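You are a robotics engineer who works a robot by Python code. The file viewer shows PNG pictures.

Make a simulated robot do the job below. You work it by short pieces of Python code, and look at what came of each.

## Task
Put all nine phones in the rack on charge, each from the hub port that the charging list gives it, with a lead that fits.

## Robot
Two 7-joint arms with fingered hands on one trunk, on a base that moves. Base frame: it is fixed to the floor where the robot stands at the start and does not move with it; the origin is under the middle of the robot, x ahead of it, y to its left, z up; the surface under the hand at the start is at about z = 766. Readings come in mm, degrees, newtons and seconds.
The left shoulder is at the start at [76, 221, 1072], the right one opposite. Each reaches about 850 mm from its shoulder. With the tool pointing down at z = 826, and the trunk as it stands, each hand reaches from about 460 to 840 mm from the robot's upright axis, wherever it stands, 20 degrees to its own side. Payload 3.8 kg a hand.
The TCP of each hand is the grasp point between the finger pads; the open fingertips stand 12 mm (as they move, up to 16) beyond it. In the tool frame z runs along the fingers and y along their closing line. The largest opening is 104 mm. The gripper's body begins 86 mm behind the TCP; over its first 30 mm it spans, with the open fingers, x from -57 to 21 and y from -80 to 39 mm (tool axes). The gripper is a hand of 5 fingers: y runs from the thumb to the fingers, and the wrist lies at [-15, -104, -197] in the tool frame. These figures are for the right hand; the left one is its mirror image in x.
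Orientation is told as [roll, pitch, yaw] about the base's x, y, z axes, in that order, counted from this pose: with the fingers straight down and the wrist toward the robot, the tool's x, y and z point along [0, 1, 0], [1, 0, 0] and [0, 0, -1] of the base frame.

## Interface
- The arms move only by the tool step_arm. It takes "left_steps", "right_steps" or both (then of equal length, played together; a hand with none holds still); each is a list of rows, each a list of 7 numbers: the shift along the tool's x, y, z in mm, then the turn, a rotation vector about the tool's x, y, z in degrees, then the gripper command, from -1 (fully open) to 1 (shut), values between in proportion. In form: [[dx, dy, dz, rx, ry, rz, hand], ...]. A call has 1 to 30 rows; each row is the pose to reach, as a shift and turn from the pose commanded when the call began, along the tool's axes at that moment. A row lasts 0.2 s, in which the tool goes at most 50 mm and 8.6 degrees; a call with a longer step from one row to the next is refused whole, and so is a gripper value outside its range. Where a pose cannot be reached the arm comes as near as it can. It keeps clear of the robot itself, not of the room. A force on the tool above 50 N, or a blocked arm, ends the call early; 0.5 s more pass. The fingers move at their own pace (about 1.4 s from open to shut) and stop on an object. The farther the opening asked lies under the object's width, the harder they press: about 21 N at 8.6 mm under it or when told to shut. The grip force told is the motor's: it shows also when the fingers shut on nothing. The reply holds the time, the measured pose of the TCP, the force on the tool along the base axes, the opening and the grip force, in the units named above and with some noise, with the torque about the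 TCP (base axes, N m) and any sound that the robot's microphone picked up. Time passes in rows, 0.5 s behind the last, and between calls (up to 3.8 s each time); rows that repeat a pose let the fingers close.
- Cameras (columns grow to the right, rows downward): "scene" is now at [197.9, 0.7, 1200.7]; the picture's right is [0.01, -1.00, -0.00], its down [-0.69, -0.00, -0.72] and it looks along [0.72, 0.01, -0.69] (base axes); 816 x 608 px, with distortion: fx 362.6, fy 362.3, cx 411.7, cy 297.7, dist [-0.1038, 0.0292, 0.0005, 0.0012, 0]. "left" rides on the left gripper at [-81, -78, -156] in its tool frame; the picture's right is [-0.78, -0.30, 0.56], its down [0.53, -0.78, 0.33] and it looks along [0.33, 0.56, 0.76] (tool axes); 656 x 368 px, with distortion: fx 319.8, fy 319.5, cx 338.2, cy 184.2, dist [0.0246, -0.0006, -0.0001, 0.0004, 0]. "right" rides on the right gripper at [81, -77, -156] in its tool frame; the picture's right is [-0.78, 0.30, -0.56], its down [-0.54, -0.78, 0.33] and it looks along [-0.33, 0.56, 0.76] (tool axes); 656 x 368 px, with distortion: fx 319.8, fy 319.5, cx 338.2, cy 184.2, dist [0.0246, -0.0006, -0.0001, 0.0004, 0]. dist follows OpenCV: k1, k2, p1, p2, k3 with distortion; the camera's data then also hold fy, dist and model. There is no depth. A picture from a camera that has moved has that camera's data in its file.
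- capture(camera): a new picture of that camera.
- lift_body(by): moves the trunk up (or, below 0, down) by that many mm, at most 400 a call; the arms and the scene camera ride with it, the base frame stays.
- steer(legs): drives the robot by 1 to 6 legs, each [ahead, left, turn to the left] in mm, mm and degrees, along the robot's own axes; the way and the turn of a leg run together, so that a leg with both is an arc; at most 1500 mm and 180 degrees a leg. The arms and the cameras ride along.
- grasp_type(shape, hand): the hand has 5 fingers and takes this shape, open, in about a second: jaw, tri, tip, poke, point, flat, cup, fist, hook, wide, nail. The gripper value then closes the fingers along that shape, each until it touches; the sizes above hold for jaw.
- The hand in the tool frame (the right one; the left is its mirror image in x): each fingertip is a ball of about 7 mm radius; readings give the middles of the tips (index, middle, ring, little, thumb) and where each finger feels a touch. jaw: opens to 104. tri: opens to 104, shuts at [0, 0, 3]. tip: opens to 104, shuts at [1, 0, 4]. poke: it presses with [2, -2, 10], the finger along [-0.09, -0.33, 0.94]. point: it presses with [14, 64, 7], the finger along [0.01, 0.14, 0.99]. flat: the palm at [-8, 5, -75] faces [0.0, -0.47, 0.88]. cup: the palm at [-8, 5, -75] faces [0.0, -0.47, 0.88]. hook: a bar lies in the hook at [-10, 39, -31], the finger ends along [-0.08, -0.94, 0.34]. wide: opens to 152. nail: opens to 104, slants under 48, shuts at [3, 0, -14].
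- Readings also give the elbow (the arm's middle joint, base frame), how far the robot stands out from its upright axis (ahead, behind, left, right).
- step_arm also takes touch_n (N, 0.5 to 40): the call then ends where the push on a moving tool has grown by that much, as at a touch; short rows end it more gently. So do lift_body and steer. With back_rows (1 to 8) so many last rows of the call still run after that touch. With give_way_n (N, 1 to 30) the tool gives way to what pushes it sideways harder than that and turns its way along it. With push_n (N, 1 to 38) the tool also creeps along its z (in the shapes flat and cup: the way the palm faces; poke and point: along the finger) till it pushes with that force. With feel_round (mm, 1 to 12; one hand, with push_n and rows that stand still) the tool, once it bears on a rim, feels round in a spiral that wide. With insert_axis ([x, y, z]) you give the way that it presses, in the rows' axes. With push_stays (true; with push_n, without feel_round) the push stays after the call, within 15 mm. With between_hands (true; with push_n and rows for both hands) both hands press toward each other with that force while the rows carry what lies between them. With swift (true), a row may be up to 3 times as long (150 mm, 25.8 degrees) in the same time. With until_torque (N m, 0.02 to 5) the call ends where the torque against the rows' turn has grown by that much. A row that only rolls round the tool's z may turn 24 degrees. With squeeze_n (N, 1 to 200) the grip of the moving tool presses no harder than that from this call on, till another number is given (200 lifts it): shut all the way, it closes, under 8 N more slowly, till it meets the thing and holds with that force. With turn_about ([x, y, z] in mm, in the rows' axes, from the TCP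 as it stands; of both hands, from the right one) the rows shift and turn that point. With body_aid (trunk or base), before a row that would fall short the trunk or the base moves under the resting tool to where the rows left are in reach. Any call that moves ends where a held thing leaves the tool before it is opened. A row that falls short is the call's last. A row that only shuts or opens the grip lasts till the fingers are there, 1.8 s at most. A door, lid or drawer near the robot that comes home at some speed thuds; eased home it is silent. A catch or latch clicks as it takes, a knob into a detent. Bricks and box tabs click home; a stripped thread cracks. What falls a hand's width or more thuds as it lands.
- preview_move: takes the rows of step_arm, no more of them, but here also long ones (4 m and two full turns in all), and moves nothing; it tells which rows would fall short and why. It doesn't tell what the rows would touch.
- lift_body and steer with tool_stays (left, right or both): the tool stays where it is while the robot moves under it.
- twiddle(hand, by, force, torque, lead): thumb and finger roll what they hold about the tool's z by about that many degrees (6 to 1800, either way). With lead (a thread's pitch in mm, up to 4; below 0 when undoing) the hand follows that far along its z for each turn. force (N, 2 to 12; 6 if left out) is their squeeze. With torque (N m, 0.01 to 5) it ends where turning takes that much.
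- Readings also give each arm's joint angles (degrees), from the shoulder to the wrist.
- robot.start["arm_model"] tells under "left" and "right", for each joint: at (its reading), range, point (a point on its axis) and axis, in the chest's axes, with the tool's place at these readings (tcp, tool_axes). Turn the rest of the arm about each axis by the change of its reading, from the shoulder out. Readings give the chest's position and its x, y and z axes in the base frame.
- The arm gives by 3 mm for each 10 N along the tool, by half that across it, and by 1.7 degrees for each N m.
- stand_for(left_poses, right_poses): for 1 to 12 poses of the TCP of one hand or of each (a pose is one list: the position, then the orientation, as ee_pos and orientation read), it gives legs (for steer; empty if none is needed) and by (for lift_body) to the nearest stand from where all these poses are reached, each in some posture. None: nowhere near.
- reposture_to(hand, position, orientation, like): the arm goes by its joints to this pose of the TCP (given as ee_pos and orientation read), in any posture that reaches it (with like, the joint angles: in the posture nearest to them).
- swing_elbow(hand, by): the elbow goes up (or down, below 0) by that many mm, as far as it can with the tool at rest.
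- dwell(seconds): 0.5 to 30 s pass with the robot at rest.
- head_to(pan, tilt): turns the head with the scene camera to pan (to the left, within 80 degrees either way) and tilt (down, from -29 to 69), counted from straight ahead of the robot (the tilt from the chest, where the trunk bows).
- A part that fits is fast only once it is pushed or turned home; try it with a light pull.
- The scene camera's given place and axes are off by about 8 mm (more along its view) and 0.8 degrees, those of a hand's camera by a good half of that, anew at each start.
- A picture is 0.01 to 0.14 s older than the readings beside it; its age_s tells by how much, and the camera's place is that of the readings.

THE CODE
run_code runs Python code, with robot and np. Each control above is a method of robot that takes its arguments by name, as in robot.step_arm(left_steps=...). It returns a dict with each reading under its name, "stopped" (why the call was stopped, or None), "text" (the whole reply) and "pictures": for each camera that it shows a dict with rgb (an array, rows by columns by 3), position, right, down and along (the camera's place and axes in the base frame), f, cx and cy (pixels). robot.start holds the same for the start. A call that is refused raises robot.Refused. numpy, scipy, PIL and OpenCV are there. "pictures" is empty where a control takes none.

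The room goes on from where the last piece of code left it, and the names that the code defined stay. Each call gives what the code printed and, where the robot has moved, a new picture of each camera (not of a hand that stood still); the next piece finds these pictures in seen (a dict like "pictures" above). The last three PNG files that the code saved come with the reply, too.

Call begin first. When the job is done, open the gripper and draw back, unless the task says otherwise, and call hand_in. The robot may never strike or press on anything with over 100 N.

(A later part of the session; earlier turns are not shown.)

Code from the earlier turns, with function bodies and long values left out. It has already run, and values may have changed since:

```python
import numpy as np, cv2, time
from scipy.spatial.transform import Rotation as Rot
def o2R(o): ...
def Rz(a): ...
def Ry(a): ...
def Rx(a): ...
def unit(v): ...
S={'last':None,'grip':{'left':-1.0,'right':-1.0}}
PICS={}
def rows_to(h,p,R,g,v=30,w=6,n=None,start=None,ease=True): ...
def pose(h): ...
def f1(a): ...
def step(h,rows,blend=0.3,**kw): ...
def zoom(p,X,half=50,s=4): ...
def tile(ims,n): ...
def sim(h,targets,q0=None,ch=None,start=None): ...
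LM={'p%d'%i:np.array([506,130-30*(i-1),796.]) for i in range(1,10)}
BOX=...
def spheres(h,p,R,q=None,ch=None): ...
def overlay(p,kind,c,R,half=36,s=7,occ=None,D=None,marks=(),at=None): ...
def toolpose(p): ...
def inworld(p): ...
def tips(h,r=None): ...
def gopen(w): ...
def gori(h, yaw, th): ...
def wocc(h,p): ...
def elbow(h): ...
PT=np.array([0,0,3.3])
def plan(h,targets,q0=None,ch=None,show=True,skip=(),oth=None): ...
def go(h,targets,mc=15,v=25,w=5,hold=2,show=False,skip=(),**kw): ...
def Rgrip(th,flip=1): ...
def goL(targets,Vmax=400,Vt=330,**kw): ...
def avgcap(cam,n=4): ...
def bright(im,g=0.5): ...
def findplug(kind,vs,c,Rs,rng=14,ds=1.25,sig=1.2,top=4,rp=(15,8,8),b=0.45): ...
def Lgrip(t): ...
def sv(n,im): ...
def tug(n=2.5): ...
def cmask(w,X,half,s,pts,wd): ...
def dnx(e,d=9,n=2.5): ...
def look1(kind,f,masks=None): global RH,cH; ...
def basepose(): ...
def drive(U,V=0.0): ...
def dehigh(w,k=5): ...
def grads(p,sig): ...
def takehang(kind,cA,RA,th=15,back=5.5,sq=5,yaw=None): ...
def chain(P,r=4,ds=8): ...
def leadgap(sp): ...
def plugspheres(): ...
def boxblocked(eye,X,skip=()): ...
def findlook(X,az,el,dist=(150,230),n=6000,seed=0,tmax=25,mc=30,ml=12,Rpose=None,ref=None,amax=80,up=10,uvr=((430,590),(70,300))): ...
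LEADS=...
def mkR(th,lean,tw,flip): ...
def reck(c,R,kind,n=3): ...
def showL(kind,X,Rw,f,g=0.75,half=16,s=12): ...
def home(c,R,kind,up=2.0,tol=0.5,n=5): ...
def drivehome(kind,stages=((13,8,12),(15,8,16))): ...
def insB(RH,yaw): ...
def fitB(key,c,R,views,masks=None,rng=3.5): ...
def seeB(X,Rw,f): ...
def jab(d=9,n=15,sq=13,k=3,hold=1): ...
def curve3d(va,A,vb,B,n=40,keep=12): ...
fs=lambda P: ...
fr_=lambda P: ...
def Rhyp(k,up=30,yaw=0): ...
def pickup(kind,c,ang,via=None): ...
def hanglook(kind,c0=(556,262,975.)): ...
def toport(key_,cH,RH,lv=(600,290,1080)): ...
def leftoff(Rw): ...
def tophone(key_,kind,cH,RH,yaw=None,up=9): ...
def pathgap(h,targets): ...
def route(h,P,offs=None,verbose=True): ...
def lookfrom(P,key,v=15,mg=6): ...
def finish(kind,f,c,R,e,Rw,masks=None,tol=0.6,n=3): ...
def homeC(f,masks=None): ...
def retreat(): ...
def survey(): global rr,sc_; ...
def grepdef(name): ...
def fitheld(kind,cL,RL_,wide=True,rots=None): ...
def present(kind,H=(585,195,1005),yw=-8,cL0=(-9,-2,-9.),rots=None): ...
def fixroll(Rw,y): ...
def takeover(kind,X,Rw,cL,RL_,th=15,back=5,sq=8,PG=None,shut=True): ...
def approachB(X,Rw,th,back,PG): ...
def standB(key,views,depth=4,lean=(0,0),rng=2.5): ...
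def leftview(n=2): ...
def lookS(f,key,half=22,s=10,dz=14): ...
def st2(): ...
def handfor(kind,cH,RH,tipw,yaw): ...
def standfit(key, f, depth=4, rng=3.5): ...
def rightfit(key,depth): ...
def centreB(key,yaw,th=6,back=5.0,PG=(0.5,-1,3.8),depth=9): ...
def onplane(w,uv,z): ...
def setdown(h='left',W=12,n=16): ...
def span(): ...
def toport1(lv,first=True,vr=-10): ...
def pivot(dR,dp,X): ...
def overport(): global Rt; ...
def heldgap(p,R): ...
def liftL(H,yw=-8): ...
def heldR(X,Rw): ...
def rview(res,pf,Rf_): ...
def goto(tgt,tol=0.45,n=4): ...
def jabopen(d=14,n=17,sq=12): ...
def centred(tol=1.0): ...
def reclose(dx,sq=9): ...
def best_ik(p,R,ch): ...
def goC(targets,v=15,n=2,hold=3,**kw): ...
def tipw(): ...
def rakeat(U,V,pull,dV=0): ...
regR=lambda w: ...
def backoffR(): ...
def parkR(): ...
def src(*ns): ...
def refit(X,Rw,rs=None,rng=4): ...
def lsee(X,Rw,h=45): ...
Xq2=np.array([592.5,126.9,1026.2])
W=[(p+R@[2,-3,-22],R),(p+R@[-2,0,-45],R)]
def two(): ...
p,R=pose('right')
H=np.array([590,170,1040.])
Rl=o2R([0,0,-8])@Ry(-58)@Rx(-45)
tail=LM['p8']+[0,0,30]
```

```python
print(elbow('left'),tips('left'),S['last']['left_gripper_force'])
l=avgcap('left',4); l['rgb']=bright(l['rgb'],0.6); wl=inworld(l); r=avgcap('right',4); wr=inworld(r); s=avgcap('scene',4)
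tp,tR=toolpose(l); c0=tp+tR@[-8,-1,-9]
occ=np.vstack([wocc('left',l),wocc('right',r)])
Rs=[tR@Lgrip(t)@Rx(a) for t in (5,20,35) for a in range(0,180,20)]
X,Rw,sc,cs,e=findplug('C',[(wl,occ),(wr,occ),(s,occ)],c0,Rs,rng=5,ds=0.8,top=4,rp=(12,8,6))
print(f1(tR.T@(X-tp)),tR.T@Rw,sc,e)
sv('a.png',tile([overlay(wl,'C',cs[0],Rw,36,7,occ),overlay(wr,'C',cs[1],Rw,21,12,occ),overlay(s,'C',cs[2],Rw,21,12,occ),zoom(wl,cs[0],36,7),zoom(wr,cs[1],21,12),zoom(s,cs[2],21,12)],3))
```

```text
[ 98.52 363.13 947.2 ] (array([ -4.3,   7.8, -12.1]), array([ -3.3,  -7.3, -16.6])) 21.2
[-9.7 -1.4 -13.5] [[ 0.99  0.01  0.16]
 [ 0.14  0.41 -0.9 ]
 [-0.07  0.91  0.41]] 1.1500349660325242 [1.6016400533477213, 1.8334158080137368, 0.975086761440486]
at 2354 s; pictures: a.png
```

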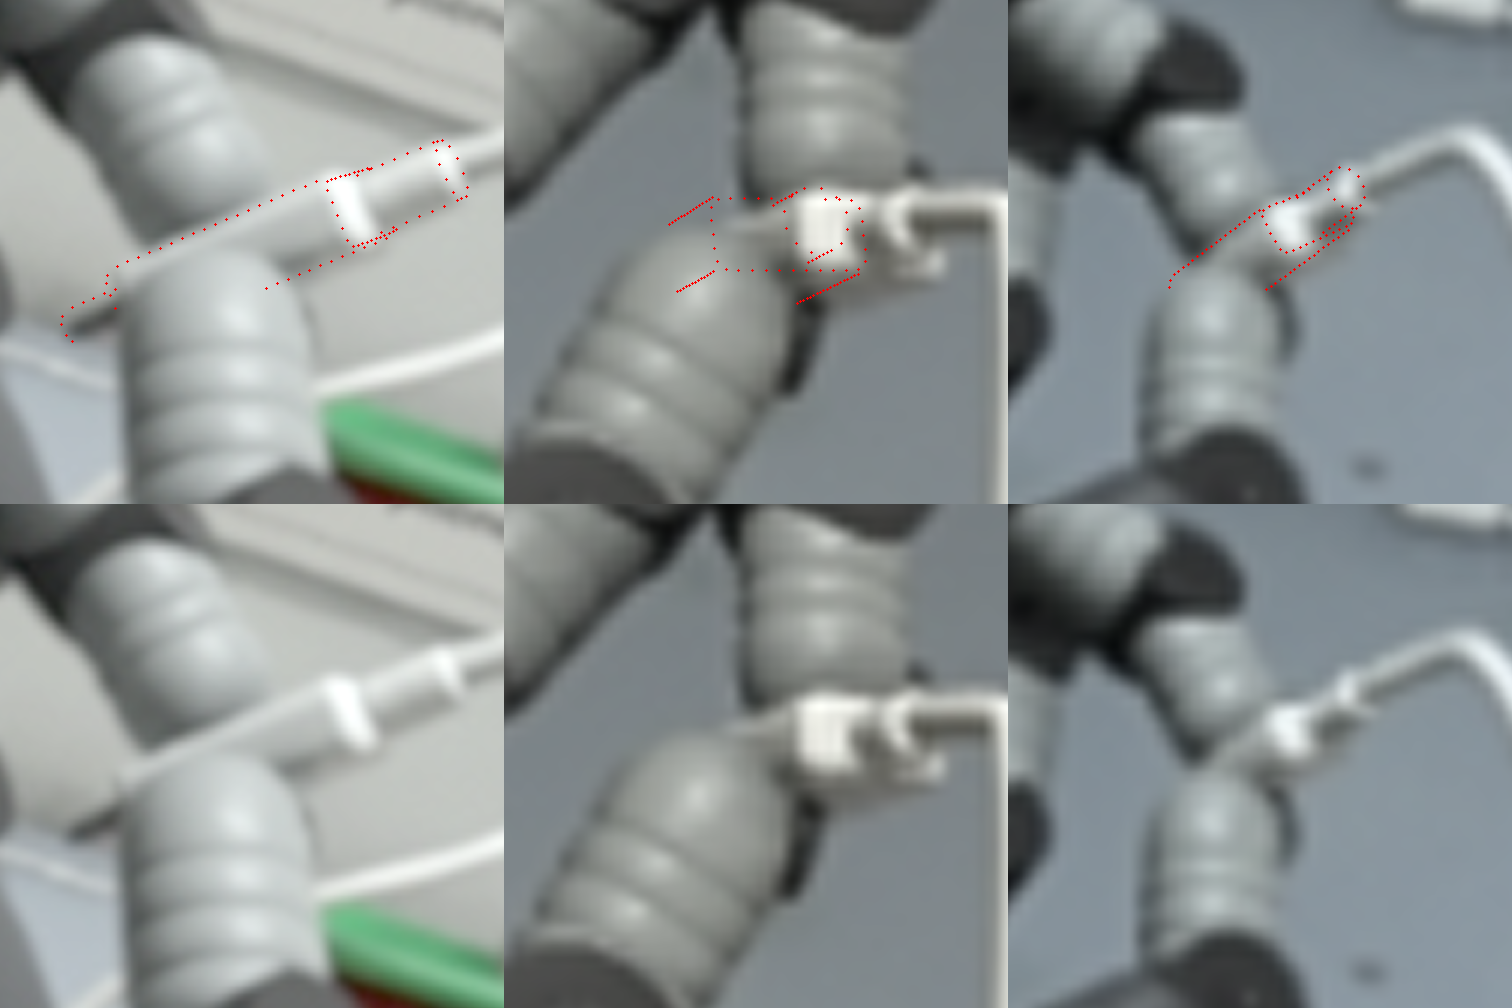

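```python
src('curve3d','pickR','nailmid','locate','pathgap','tuck','route')
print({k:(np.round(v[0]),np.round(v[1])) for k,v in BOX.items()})
for k,v in LEADS.items(): print(k,np.round(np.array(v)).astype(int).tolist())
sv('a.png',cv2.resize(s['rgb'][320:608,360:660],None,fx=3.5,fy=3.5,interpolation=cv2.INTER_CUBIC))
sv('b.png',cv2.resize(r['rgb'][60:368,160:460],None,fx=3.5,fy=3.5,interpolation=cv2.INTER_CUBIC))
```

```text
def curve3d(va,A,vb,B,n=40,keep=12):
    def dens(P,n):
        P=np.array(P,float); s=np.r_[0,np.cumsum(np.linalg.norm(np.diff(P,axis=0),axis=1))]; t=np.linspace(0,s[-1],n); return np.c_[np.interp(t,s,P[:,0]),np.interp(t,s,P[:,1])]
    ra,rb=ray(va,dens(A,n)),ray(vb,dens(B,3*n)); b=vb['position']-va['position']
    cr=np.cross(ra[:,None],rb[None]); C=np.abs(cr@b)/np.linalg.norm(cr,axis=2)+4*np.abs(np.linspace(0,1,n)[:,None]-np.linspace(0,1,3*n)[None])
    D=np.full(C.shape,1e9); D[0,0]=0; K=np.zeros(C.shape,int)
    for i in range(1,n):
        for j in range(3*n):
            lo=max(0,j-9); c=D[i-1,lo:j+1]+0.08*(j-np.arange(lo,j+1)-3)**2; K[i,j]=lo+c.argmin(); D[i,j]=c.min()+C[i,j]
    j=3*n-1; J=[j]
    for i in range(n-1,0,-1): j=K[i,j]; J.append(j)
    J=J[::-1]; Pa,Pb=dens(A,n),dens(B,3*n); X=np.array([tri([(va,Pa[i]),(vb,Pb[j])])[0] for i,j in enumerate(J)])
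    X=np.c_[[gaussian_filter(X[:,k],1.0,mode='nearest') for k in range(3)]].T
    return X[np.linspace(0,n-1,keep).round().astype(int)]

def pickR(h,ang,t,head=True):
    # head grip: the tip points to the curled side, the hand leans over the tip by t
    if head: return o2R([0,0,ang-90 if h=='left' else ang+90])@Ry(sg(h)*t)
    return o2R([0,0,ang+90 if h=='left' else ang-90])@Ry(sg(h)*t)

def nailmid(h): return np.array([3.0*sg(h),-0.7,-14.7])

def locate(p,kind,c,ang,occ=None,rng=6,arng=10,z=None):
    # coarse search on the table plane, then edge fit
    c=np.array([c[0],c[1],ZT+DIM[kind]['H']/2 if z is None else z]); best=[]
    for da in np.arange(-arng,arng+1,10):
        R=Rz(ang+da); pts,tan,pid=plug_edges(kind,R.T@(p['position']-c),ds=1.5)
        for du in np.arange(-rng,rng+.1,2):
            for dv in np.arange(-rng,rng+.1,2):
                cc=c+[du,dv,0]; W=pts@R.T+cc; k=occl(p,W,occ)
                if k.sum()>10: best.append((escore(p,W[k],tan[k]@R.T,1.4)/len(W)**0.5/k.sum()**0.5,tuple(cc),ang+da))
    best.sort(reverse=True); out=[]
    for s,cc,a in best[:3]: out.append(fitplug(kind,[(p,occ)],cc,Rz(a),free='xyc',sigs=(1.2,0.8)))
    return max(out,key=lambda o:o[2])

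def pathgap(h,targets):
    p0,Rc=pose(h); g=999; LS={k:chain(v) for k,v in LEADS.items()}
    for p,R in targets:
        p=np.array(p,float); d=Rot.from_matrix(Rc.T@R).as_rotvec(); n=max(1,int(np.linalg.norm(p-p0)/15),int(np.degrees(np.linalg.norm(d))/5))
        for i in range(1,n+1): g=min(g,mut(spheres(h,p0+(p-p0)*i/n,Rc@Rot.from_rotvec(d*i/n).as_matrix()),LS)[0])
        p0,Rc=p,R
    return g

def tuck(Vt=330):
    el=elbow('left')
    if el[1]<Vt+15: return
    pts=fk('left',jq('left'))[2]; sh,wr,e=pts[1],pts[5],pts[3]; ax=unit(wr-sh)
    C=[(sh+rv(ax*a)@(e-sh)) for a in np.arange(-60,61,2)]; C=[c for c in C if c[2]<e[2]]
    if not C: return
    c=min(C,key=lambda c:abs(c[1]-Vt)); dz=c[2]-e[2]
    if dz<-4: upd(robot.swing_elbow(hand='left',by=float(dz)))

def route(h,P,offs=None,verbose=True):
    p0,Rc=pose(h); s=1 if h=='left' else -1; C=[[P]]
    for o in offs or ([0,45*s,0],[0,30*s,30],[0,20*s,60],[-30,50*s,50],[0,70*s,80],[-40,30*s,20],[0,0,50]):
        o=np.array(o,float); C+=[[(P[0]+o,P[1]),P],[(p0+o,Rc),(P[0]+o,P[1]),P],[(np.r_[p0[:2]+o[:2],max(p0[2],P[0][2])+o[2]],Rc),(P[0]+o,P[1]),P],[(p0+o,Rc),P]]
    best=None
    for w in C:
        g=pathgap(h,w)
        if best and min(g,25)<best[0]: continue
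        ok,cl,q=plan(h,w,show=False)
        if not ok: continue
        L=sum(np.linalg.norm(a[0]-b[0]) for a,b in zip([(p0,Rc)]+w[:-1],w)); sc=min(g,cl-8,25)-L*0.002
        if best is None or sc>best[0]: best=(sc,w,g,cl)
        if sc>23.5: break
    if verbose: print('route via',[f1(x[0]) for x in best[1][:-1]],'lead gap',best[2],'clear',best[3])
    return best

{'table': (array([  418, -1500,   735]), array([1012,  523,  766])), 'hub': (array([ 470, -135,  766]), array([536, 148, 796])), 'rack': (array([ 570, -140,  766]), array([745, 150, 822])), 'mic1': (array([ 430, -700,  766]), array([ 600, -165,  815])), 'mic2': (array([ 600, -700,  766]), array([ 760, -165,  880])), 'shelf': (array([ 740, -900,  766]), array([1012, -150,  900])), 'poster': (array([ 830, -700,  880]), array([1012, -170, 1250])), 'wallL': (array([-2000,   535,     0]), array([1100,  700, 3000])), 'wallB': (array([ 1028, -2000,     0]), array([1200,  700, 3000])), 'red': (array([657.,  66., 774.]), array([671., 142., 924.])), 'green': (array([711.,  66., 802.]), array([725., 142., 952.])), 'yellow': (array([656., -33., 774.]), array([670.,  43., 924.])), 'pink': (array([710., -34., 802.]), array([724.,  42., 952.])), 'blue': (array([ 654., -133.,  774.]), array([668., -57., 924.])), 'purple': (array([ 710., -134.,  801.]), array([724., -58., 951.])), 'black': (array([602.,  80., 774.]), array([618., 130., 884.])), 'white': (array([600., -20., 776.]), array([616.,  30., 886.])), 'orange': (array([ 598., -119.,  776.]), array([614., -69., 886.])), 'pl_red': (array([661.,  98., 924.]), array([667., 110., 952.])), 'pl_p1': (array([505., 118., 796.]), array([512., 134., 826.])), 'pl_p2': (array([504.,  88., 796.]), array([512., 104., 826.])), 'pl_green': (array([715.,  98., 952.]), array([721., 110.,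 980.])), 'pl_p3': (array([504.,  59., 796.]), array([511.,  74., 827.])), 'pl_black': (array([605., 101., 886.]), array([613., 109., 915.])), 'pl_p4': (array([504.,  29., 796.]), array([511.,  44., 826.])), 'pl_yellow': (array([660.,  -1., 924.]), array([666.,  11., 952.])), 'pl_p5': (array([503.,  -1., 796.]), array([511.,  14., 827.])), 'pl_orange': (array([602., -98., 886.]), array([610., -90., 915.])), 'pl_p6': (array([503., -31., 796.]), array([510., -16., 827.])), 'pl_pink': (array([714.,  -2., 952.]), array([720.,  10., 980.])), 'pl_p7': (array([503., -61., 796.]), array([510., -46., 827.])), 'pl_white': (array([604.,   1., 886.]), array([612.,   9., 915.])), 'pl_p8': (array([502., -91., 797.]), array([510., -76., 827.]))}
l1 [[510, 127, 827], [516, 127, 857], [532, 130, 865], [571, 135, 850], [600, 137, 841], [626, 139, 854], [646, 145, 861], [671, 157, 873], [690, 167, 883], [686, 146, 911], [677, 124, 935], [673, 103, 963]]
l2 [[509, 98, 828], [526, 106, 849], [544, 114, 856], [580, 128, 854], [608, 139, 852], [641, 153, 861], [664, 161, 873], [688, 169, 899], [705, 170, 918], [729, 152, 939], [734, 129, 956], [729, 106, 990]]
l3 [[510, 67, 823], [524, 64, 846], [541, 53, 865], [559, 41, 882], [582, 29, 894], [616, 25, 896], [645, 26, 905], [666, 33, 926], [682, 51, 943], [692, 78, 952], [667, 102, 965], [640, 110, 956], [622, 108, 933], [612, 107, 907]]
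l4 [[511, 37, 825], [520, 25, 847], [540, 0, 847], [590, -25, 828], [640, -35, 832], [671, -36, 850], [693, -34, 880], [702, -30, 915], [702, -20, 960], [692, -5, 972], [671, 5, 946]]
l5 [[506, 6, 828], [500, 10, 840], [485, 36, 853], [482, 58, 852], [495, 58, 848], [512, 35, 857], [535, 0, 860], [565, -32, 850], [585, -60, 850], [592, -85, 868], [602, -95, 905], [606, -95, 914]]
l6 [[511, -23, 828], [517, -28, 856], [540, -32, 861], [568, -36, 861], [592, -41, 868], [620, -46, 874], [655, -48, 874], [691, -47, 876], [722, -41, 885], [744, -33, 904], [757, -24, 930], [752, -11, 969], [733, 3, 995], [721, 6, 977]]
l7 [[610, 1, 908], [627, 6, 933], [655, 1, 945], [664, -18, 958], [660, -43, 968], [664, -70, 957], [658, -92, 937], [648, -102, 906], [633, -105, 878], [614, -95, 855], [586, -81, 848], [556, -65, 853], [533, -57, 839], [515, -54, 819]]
at 2354 s; pictures: a.png, b.png
```

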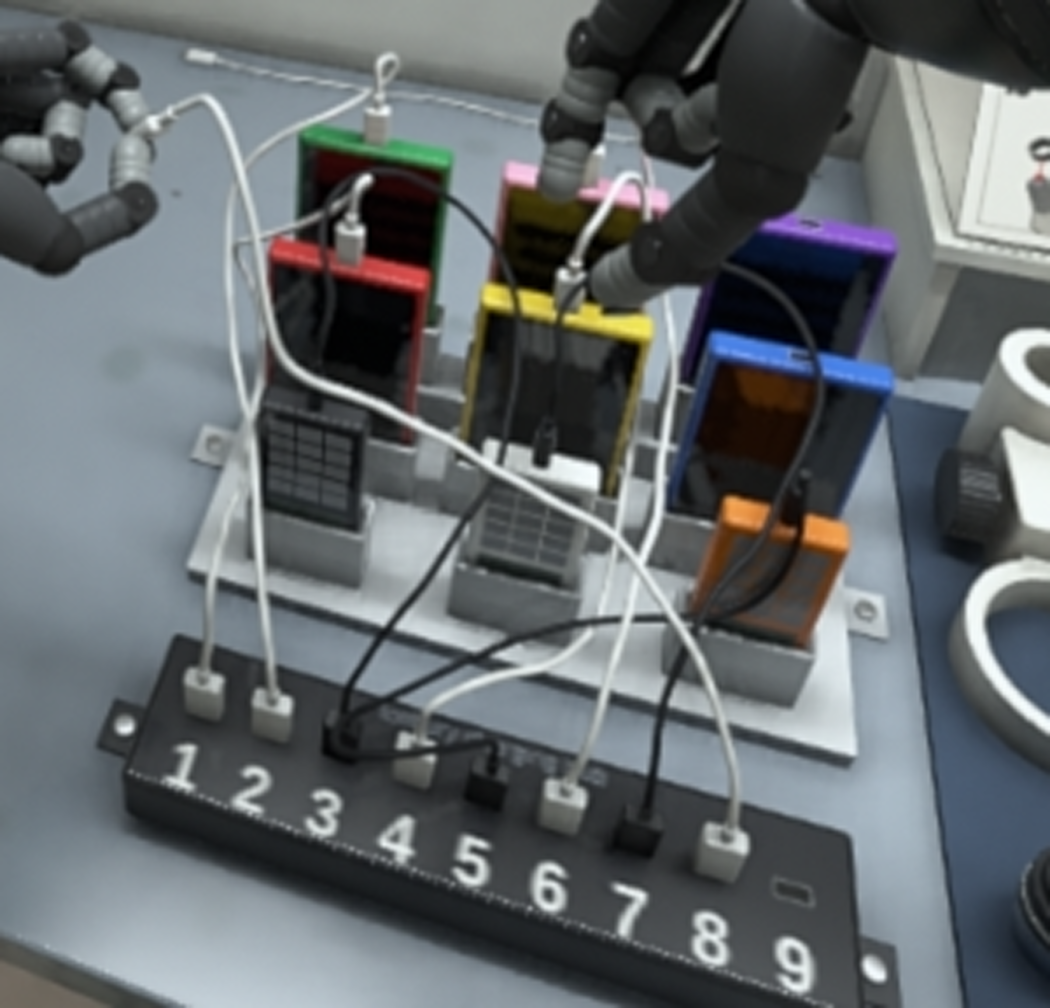

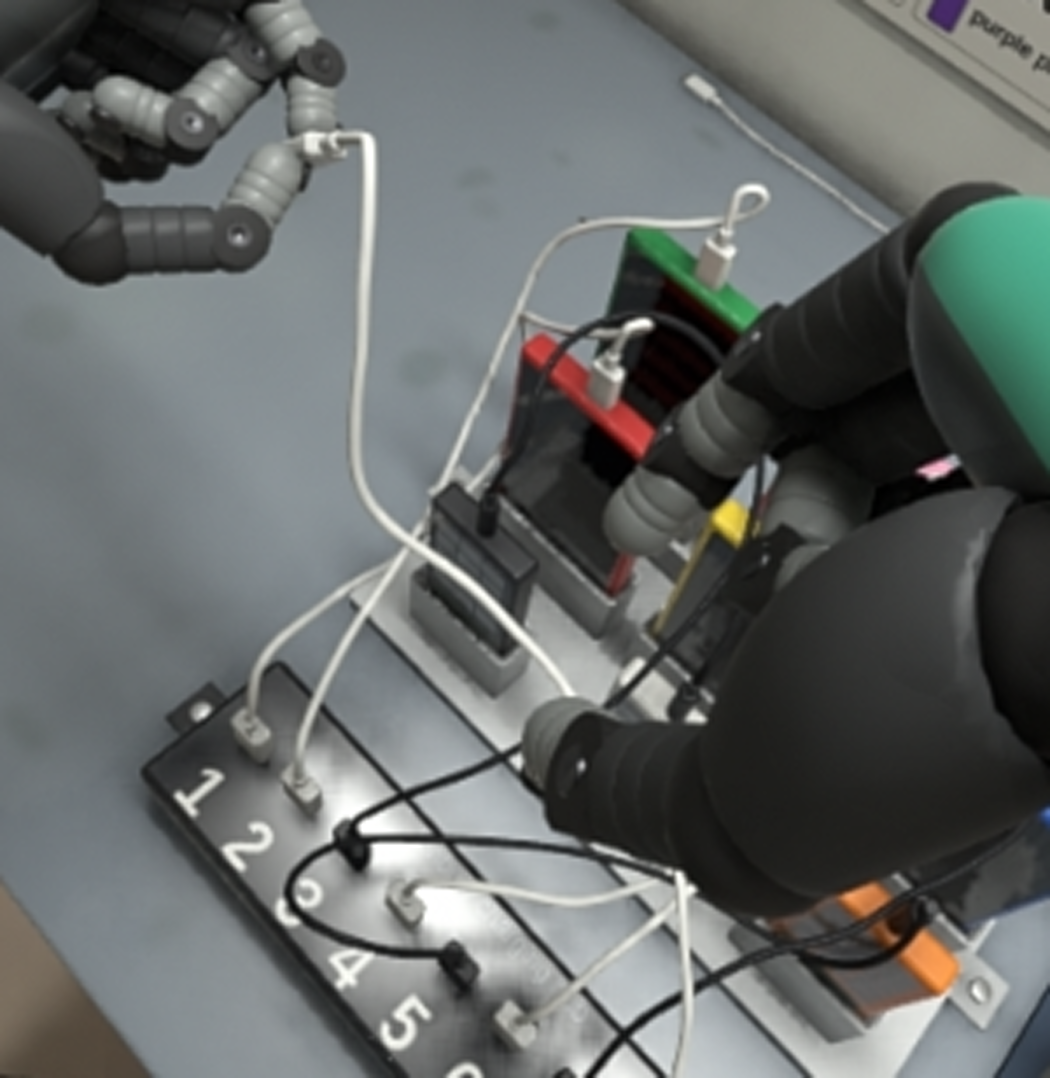

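```python
for k,p_ in PICS.items():
    t=p_.get('rd',{}).get('left_touch')
    if t: print(k,t,np.round(tips('left',p_['rd']),1).tolist())
Rl=pose('left')[1]; Rr=Rl@Lgrip(17)@Rgrip(18,1).T
W=[(H-Rr@[40,0,70],Rr)]
plan('right',W); go('right',W,v=10,hold=3); st2()
l=avgcap('left',4); l['rgb']=bright(l['rgb'],0.6); wl=inworld(l); r=avgcap('right',4); wr=inworld(r); s=avgcap('scene',4)
tp,tR=toolpose(l); c0=tp+tR@[-8,-0.5,-9]
occ=np.vstack([wocc('left',l),wocc('right',r)])
Rs=[tR@Lgrip(t)@Rz(b)@Rx(a) for t in (0,8,16) for b in (0,8) for a in (50,65,80)]
X,Rw,sc,cs,e=findplug('C',[(wl,occ),(wr,occ)],c0,Rs,rng=4,ds=0.8,top=4,rp=(12,8,6))
print(f1(tR.T@(X-tp)),tR.T@Rw,sc,e)
sv('a.png',tile([overlay(wl,'C',cs[0],Rw,36,7,occ),overlay(wr,'C',cs[1],Rw,28,9,occ),overlay(s,'C',X,Rw,21,12,occ),zoom(wl,cs[0],36,7),zoom(wr,cs[1],28,9),zoom(s,X,21,12)],3))
```

```text
d0 [[-2.8, 3.9, -10.5], None, None, None, [-2.1, -8.3, -7.6]] [[-3.9, 8.5, -13.5], [-2.0, -13.0, -14.8]]
d1 [[-2.2, 3.4, -9.4], None, None, None, [-2.0, -8.3, -7.7]] [[-3.9, 8.5, -13.5], [-2.0, -13.0, -14.8]]
d2 [[-1.4, 4.7, -10.5], None, None, None, [-1.9, -8.0, -7.9]] [[-3.9, 8.5, -13.5], [-2.0, -13.0, -14.8]]
d3 [[-1.9, 3.8, -10.5], None, None, None, [-2.3, -7.4, -8.0]] [[-3.9, 8.5, -13.5], [-2.0, -13.0, -14.8]]
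d_s [[-1.9, 3.8, -10.5], None, None, None, [-2.3, -7.4, -8.0]] [[-3.9, 8.5, -13.5], [-2.0, -13.0, -14.8]]
e0 [[-2.1, 4.6, -9.8], None, None, None, [-2.8, -7.6, -7.5]] [[-3.9, 8.5, -13.5], [-2.0, -13.0, -14.8]]
e1 [[-1.7, 4.7, -9.2], None, None, None, [-2.1, -8.2, -8.9]] [[-3.9, 8.5, -13.5], [-2.0, -13.0, -14.8]]
e2 [[-3.6, 5.2, -6.5], None, None, None, [-2.9, -6.9, -7.8]] [[-4.4, 9.6, -12.2], [-4.0, -12.1, -15.9]]
e3 [[-2.7, 3.3, -8.5], None, None, None, [-4.7, -9.1, -8.7]] [[-4.0, 8.0, -13.3], [-3.4, -12.8, -15.0]]
e4 [[-1.7, 2.8, -8.7], None, None, None, [-3.6, -8.4, -9.2]] [[-4.0, 8.0, -13.3], [-3.4, -12.8, -15.0]]
e5 [[-1.9, 3.3, -7.5], None, None, None, [-4.1, -7.1, -8.8]] [[-4.0, 8.0, -13.3], [-3.4, -12.8, -15.0]]
[549.1 102.3 1055.7] q [ 59  17 -54 117  40 -96 142] e0/0 el [ 379 -284 1049] thumb-o.thumb:67 index-o.thumb:100 index-pl_red:128 
R tips [0.1 21.6 4.4] [-0.3 -22.0 3.9] None gf 0.0 F [-0.1 0.2 -0.3] L [[-1.7, 4.0, -7.2], None, None, None, [-3.2, -2.8, -14.9]] [-0.0 0.1 0.0]
[-8.4 1.2 -9.4] [[ 0.98  0.15  0.13]
 [ 0.07  0.36 -0.93]
 [-0.18  0.92  0.34]] 1.3560160027051136 [0.4376441522892098, 0.37363567050110524]
at 2358 s; pictures: scene, right, a.png
```

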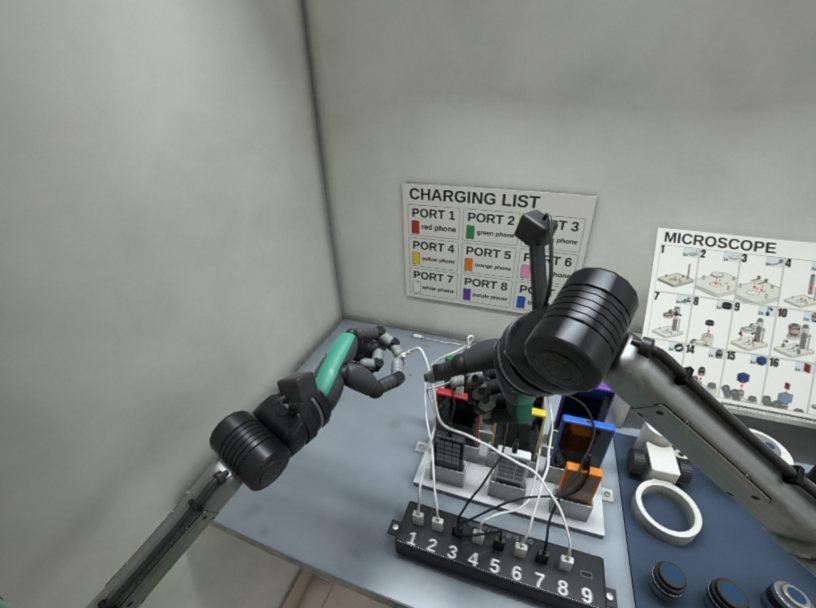

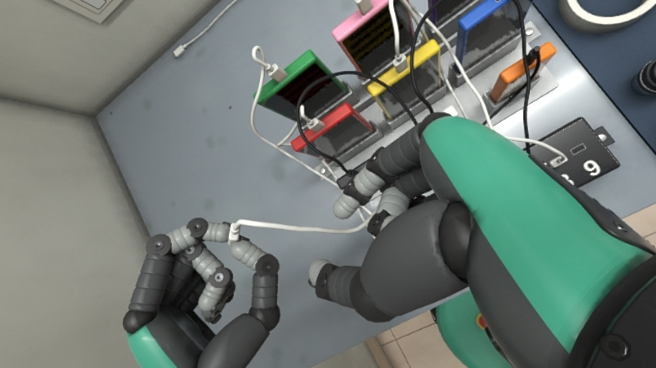

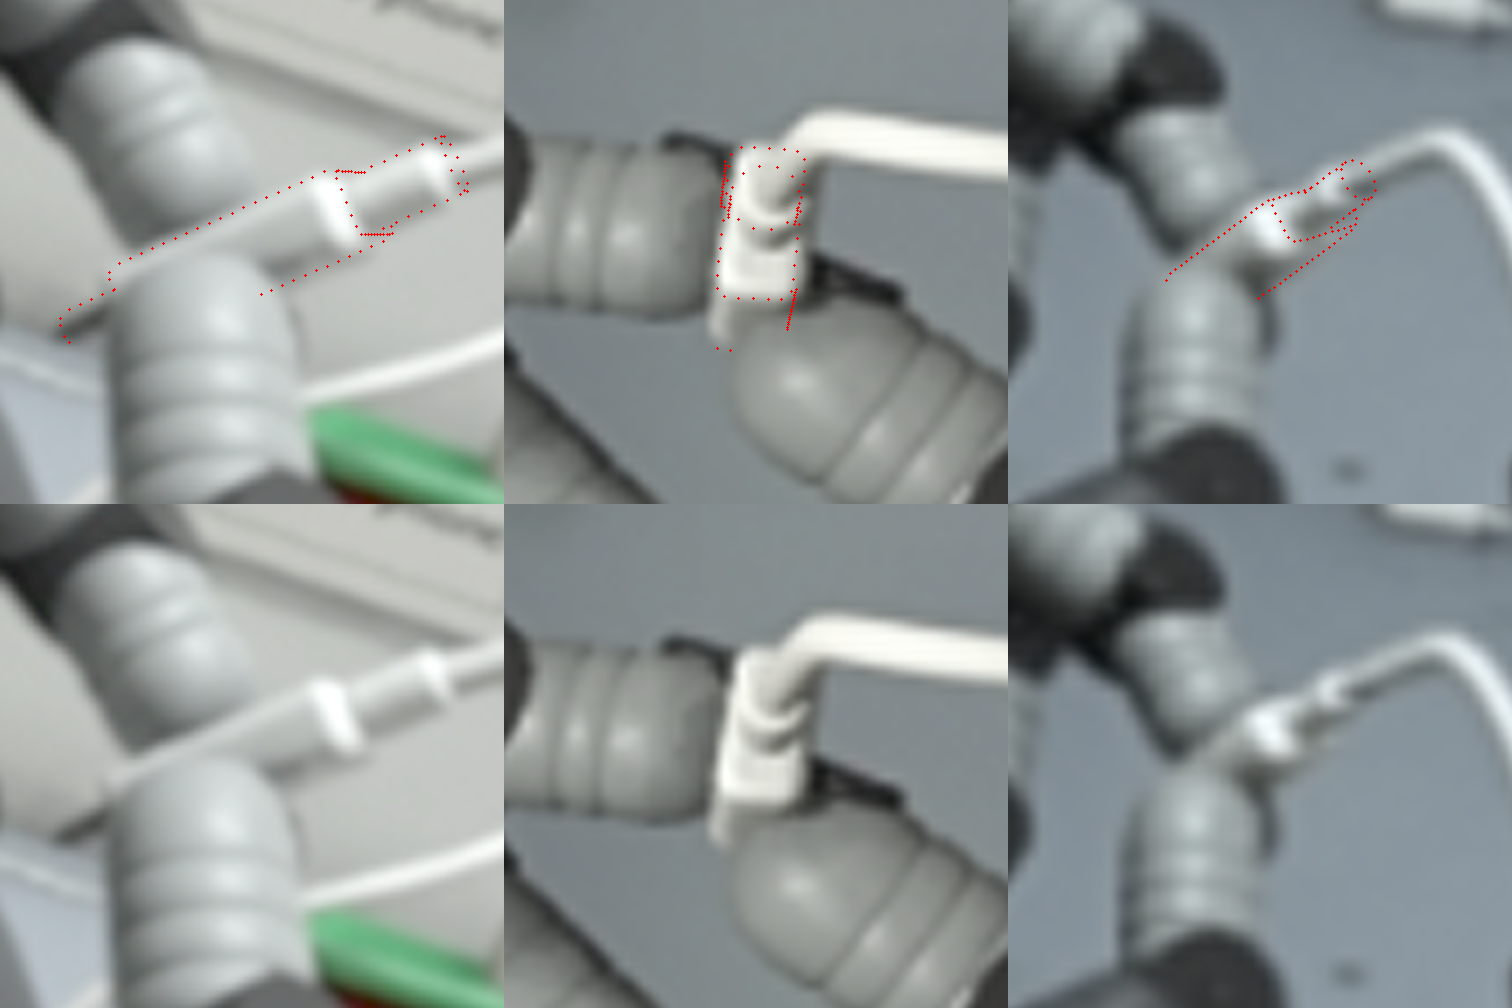

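```python
cLr=tR.T@(X-tp); RLr=tR.T@Rw
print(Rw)
src('reseat','ik','margin','sim','mut','spheres')
def tryR(Rp,Hc,flip,th=15):
    Rl_=Rp@RLr.T; pl_=Hc-Rl_@cLr; Rg=Rp@Rgrip(th,flip).T; pr=Hc-Rp[:,0]*7.5-Rg@PT
    o=sim('left',[(pl_,Rl_)])[-1]
    ok,w,q=plan('right',[(pr,Rg)],show=False,oth={'n':np.array([[0,0,0,1.]])})
    cd=unit(LM['p8']+[0,0,30]-Hc); cd=Rg.T@cd
    return o,ok,w,np.round(q).astype(int),np.round(cd,2)
for phi in (0,-20,-35,-50,-70):
    Rp=Rw@Rx(phi)
    for fl in (1,-1):
        try: print(phi,fl,tryR(Rp,X,fl))
        except Exception as ex: print(phi,fl,ex)
```

```text
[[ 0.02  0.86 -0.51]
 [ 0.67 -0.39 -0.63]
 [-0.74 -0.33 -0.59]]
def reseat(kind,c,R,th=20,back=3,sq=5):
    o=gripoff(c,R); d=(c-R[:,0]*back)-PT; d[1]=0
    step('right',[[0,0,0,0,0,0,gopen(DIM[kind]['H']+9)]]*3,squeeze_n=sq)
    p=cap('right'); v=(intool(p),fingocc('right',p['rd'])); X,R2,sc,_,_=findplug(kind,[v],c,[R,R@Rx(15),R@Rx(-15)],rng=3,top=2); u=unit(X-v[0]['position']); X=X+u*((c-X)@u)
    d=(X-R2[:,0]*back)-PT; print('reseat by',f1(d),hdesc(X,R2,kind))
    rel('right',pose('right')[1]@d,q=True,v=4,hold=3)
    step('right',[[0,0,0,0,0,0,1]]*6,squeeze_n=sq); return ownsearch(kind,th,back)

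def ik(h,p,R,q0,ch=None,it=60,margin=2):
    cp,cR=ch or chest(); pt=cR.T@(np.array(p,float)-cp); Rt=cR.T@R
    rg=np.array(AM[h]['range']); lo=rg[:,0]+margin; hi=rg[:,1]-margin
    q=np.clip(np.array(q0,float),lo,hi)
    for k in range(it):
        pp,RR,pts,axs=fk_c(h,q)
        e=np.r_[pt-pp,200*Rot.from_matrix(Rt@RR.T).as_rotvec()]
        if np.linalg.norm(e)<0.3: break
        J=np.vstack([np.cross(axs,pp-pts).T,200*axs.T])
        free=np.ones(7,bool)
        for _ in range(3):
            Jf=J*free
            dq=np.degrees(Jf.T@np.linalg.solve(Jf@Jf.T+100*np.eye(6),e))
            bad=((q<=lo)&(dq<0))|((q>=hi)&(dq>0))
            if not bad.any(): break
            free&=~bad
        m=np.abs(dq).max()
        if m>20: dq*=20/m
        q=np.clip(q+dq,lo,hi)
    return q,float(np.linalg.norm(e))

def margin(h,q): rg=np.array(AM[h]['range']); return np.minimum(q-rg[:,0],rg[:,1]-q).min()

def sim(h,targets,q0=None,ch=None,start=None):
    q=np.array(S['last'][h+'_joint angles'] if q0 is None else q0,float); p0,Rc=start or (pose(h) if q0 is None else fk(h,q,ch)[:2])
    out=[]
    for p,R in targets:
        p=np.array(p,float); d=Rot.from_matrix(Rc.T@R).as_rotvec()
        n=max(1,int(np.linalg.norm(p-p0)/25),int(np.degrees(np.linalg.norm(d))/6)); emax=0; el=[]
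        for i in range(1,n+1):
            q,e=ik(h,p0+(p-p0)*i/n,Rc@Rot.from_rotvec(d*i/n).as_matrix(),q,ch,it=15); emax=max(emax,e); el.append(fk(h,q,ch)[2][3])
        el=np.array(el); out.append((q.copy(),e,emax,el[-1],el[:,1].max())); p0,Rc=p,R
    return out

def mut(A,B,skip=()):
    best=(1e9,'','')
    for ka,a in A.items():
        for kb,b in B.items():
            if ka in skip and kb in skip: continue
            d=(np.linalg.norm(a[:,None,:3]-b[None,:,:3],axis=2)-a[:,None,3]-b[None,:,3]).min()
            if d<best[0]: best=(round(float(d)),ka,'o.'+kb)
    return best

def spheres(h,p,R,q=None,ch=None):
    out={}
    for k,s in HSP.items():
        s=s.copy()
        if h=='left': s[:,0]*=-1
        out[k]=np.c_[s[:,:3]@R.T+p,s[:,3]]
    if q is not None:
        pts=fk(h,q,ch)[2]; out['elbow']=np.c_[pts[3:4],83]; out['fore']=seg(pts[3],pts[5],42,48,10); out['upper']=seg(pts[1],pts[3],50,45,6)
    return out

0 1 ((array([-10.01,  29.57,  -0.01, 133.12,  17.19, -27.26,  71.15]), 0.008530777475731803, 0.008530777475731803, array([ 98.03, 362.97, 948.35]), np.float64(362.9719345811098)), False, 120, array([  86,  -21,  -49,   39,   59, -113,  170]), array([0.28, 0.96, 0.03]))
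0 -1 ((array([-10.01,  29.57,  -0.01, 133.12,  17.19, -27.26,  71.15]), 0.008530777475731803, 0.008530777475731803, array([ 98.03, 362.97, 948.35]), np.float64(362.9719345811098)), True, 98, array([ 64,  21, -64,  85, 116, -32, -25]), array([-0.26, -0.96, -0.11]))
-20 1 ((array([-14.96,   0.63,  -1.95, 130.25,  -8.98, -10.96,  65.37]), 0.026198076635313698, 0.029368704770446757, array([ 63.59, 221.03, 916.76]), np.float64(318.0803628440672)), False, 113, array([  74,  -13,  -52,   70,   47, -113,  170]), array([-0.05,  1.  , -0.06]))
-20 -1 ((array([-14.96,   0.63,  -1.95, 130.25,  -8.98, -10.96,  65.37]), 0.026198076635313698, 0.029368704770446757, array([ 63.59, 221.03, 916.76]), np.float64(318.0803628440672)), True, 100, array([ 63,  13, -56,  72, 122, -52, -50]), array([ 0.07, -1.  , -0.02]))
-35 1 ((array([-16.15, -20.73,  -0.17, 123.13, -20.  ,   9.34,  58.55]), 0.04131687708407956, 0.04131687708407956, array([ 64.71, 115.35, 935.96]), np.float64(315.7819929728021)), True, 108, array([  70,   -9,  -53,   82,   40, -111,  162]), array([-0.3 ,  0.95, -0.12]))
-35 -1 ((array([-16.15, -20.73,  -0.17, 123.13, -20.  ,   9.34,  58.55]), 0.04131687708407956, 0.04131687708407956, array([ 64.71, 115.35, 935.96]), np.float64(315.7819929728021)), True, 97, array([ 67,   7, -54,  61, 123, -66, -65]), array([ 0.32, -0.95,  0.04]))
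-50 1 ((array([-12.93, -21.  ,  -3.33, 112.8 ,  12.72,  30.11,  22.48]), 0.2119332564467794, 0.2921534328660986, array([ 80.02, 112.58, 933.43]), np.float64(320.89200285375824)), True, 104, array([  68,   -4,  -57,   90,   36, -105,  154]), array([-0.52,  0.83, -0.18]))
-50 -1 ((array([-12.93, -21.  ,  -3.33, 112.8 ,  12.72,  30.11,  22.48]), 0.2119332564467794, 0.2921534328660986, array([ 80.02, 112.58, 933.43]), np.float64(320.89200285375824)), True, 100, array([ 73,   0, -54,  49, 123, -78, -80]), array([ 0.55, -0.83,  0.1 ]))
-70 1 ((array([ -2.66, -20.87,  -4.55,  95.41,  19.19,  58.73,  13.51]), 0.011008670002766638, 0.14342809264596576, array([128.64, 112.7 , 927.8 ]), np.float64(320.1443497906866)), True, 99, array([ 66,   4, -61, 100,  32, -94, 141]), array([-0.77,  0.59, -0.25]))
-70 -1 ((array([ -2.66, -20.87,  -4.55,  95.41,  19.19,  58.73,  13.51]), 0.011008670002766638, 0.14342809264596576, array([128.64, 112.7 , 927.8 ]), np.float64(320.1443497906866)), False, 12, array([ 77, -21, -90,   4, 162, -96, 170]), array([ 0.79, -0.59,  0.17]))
at 2358 s; pictures: none, as the robot has not moved
```

```python
X0r,Rw0r=X.copy(),Rw.copy()
Ws=[]
for phi in (-32,-65):
    Rl_=Rw0r@Rx(phi)@RLr.T; Ws.append((X0r-Rl_@cLr,Rl_))
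plan('left',Ws); print(pathgap('left',Ws))
print(robot.preview_move(left_steps=[list(map(float,r_)) for r_ in rows_to('left',Ws[1][0],Ws[1][1],1,30,6)])['text'][:600])
goL(Ws[0],v=5,w=2); st2(); print(elbow('left'),tips('left'))
sv('a.png',two())
```

```text
[600.9 173.2 1033.5] q [-16 -17  -1 125 -18   5  60] e0/0 el [ 62 135 930] thumb-o.thumb:66 thumb-pl_red:107 thumb-pl_black:108 SING
[602.2 177.6 1037.6] q [ -6 -21  -5 100  18  52  15] e0/0 el [114 113 929] wrist-pl_p2:41 wrist-pl_p1:43 wrist-pl_p3:44 
15
every row is in reach
left fingertips at the last pose, as now bent (base frame): [[615.0, 28.0, 1042.0], [577.0, 36.0, 1012.0], [577.0, 45.0, 997.0], [576.0, 52.0, 985.0], [611.0, 17.0, 1030.0]]
R tips [0.1 21.6 4.4] [-0.3 -22.0 3.9] None gf 0.1 F [-0.2 -0.1 -0.1] L [[-1.5, 3.5, -6.5], None, None, None, [-3.3, -3.5, -14.1]] [0.1 0.1 -0.5]
[ 89.01 318.02 928.  ] (array([ -4.3,   7.8, -12.1]), array([ -3.3,  -7.3, -16.6]))
at 2363 s; pictures: scene, left, a.png
```

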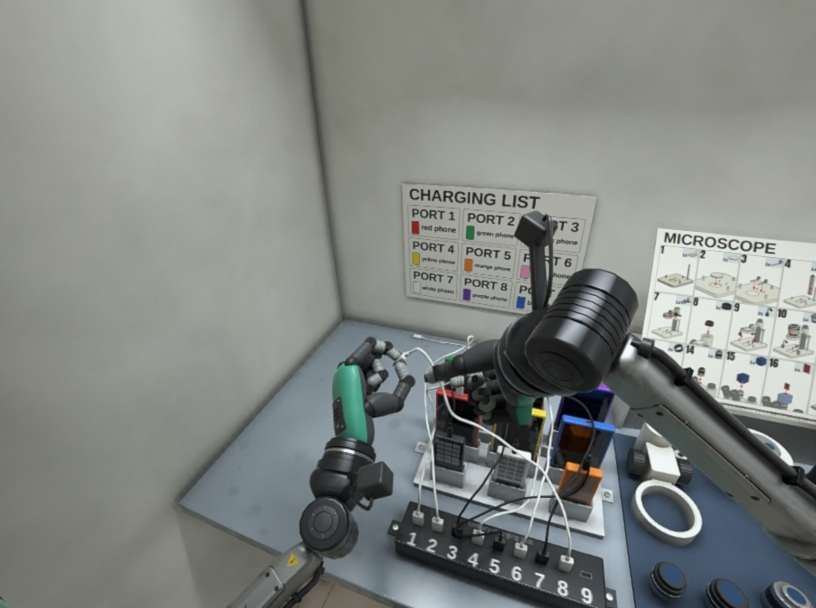

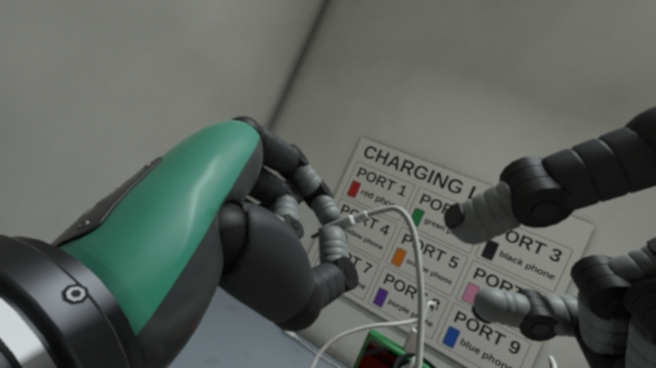

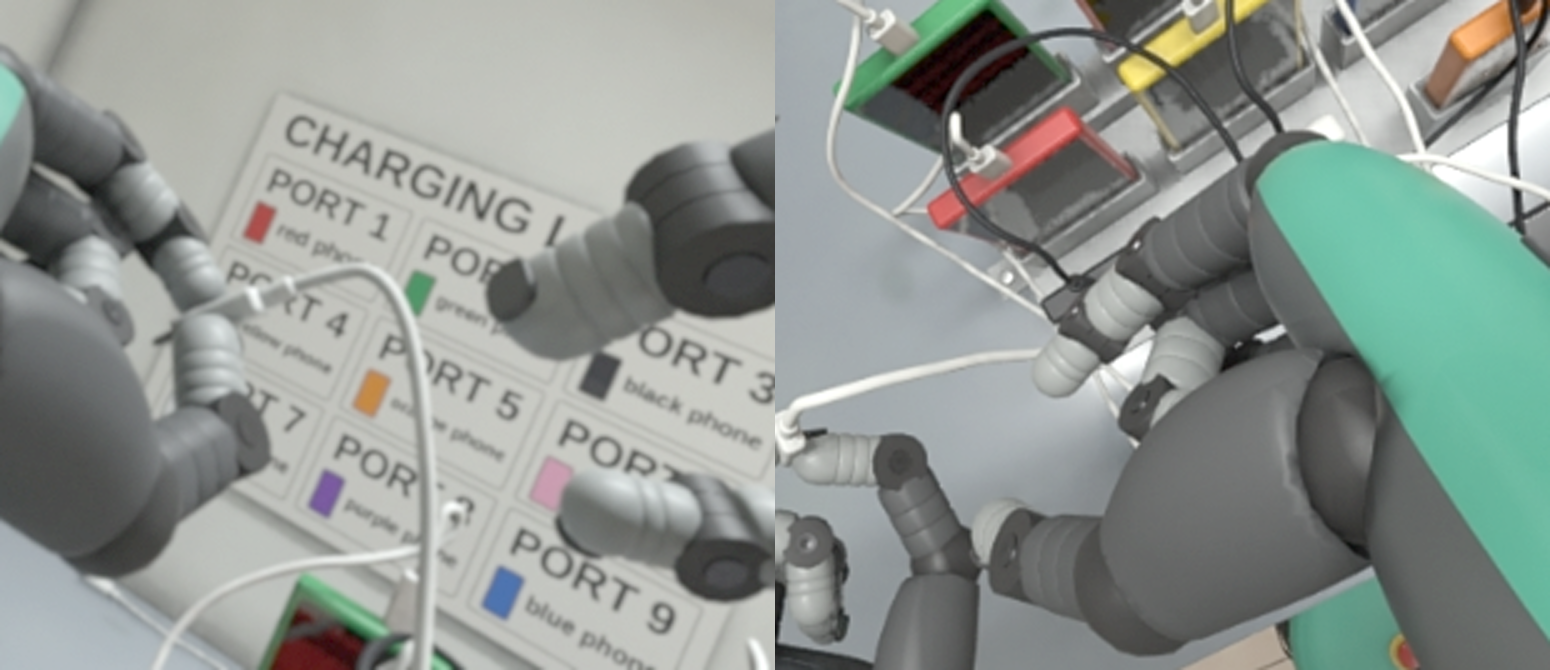

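```python
for phi in (-32,-42,-50,-58,-65):
    Rp=Rw0r@Rx(phi); Rl_=Rp@RLr.T; pl_=X0r-Rl_@cLr
    ql=sim('left',[(pl_,Rl_)])[-1][0]; B=spheres('left',pl_,Rl_,ql)
    Rg=Rp@Rgrip(20,1).T; pr=X0r-Rp[:,0]*9-Rg@PT
    print('phi',phi,'lead gap L',pathgap('left',[(pl_,Rl_)]),'R',pathgap('right',[(pr,Rg)]))
    plan('right',[(pr-Rg@[16,0,14],Rg),(pr,Rg)],oth=B,skip=('index','thumb'))
```

```text
phi -32 lead gap L 87 R 91
[569.9 159.4 1055.7] q [  69   -7  -55   88   40 -113  170] e8/8 el [ 400 -161 1090] thumb-o.palm:40 index-pl_red:125 index-pl_black:128 
[589.9 164.6 1050.6] q [  70   -9  -56   83   39 -112  169] e0/0 el [ 402 -153 1098] curl-o.thumb:34 index-pl_red:110 index-pl_black:122 
phi -42 lead gap L 82 R 89
[570.3 156.7 1053.3] q [  66   -5  -57   95   34 -111  164] e0/0 el [ 397 -174 1076] thumb-o.palm:40 index-pl_red:120 index-pl_black:125 
[589.9 164.5 1050.5] q [  67   -6  -57   89   34 -108  162] e0/0 el [ 399 -167 1083] curl-o.thumb:34 index-pl_red:107 index-pl_black:121 
phi -50 lead gap L 68 R 86
[571.1 154.6 1051.4] q [  65   -1  -59   99   32 -107  160] e0/0 el [ 396 -193 1069] thumb-o.palm:40 curl-o.cam:62 index-pl_red:116 
[589.9 164.4 1050.4] q [  66   -3  -59   94   32 -104  158] e0/0 el [ 399 -184 1077] curl-o.thumb:34 index-pl_red:105 curl-pl_red:119 
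phi -58 lead gap L 40 R 84
[572.3 152.6 1049.6] q [  64    3  -60  103   30 -102  154] e0/0 el [ 394 -212 1063] thumb-o.palm:40 index-pl_red:112 index-pl_black:121 
[590.0 164.3 1050.3] q [  65    1  -60   98   30 -100  153] e0/0 el [ 398 -200 1070] curl-o.thumb:34 index-pl_red:102 curl-pl_red:115 
phi -65 lead gap L 15 R 83
[573.6 150.9 1048.1] q [ 63   6 -61 107  28 -97 150] e0/0 el [ 392 -228 1058] thumb-o.palm:40 curl-o.cam:54 index-pl_red:108 
[590.1 164.2 1050.2] q [ 64   4 -61 101  28 -95 149] e0/0 el [ 396 -215 1065] curl-o.thumb:34 index-pl_red:100 curl-pl_red:111
at 2363 s; pictures: none, as the robot has not moved
```

```python
Rp=Rw0r@Rx(-50); Rl_=Rp@RLr.T; pl_=X0r-Rl_@cLr
goL((pl_,Rl_),v=5,w=2); st2(); print(elbow('left'))
Rg=Rp@Rgrip(20,1).T; pr=X0r-Rp[:,0]*9-Rg@PT
go('right',(pr-Rg@[45,0,40],Rg),v=8,w=3,hold=0,touch_n=3)
go('right',(pr-Rg@[22,0,16],Rg),v=5,hold=3,touch_n=3,skip=('index','thumb'),mc=8); st2()
X,Rw,cL,RL_,im=fitheld('C',cLr,RLr,wide=False); sv('a.png',im); sv('b.png',two())
```

```text
R tips [0.1 21.6 4.4] [-0.3 -22.0 3.9] None gf 0.1 F [-0.4 0.2 -0.0] L [[-2.3, 2.8, -6.8], None, None, None, [-2.8, -3.8, -13.9]] [-0.0 0.1 -0.2]
[119.13 288.62 918.4 ]
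R p [568.3 155.5 1047.0] o [37.8 39.0 -64.7] F [0.2 0.0 0.3] gap 28.3 gf 0.1 {"right joints allow a turn about the tool's z of": [20.0, -360.0]} 
   err 4.8 mm 0.1 deg
R tips [0.1 21.6 4.4] [-0.3 -22.0 3.9] None gf 0.1 F [0.2 0.0 0.3] L [[-2.3, 3.1, -6.7], None, None, None, [-2.7, -4.3, -14.6]] [0.1 -0.1 -0.4]
held: in left c [-6.8 1.9 -9.9] axis [ 0.98  0.1  -0.18] width [0.14 0.36 0.92] sc 1.35 [0.8 0.7]
at 2370 s; pictures: scene, right, left, a.png, b.png
```

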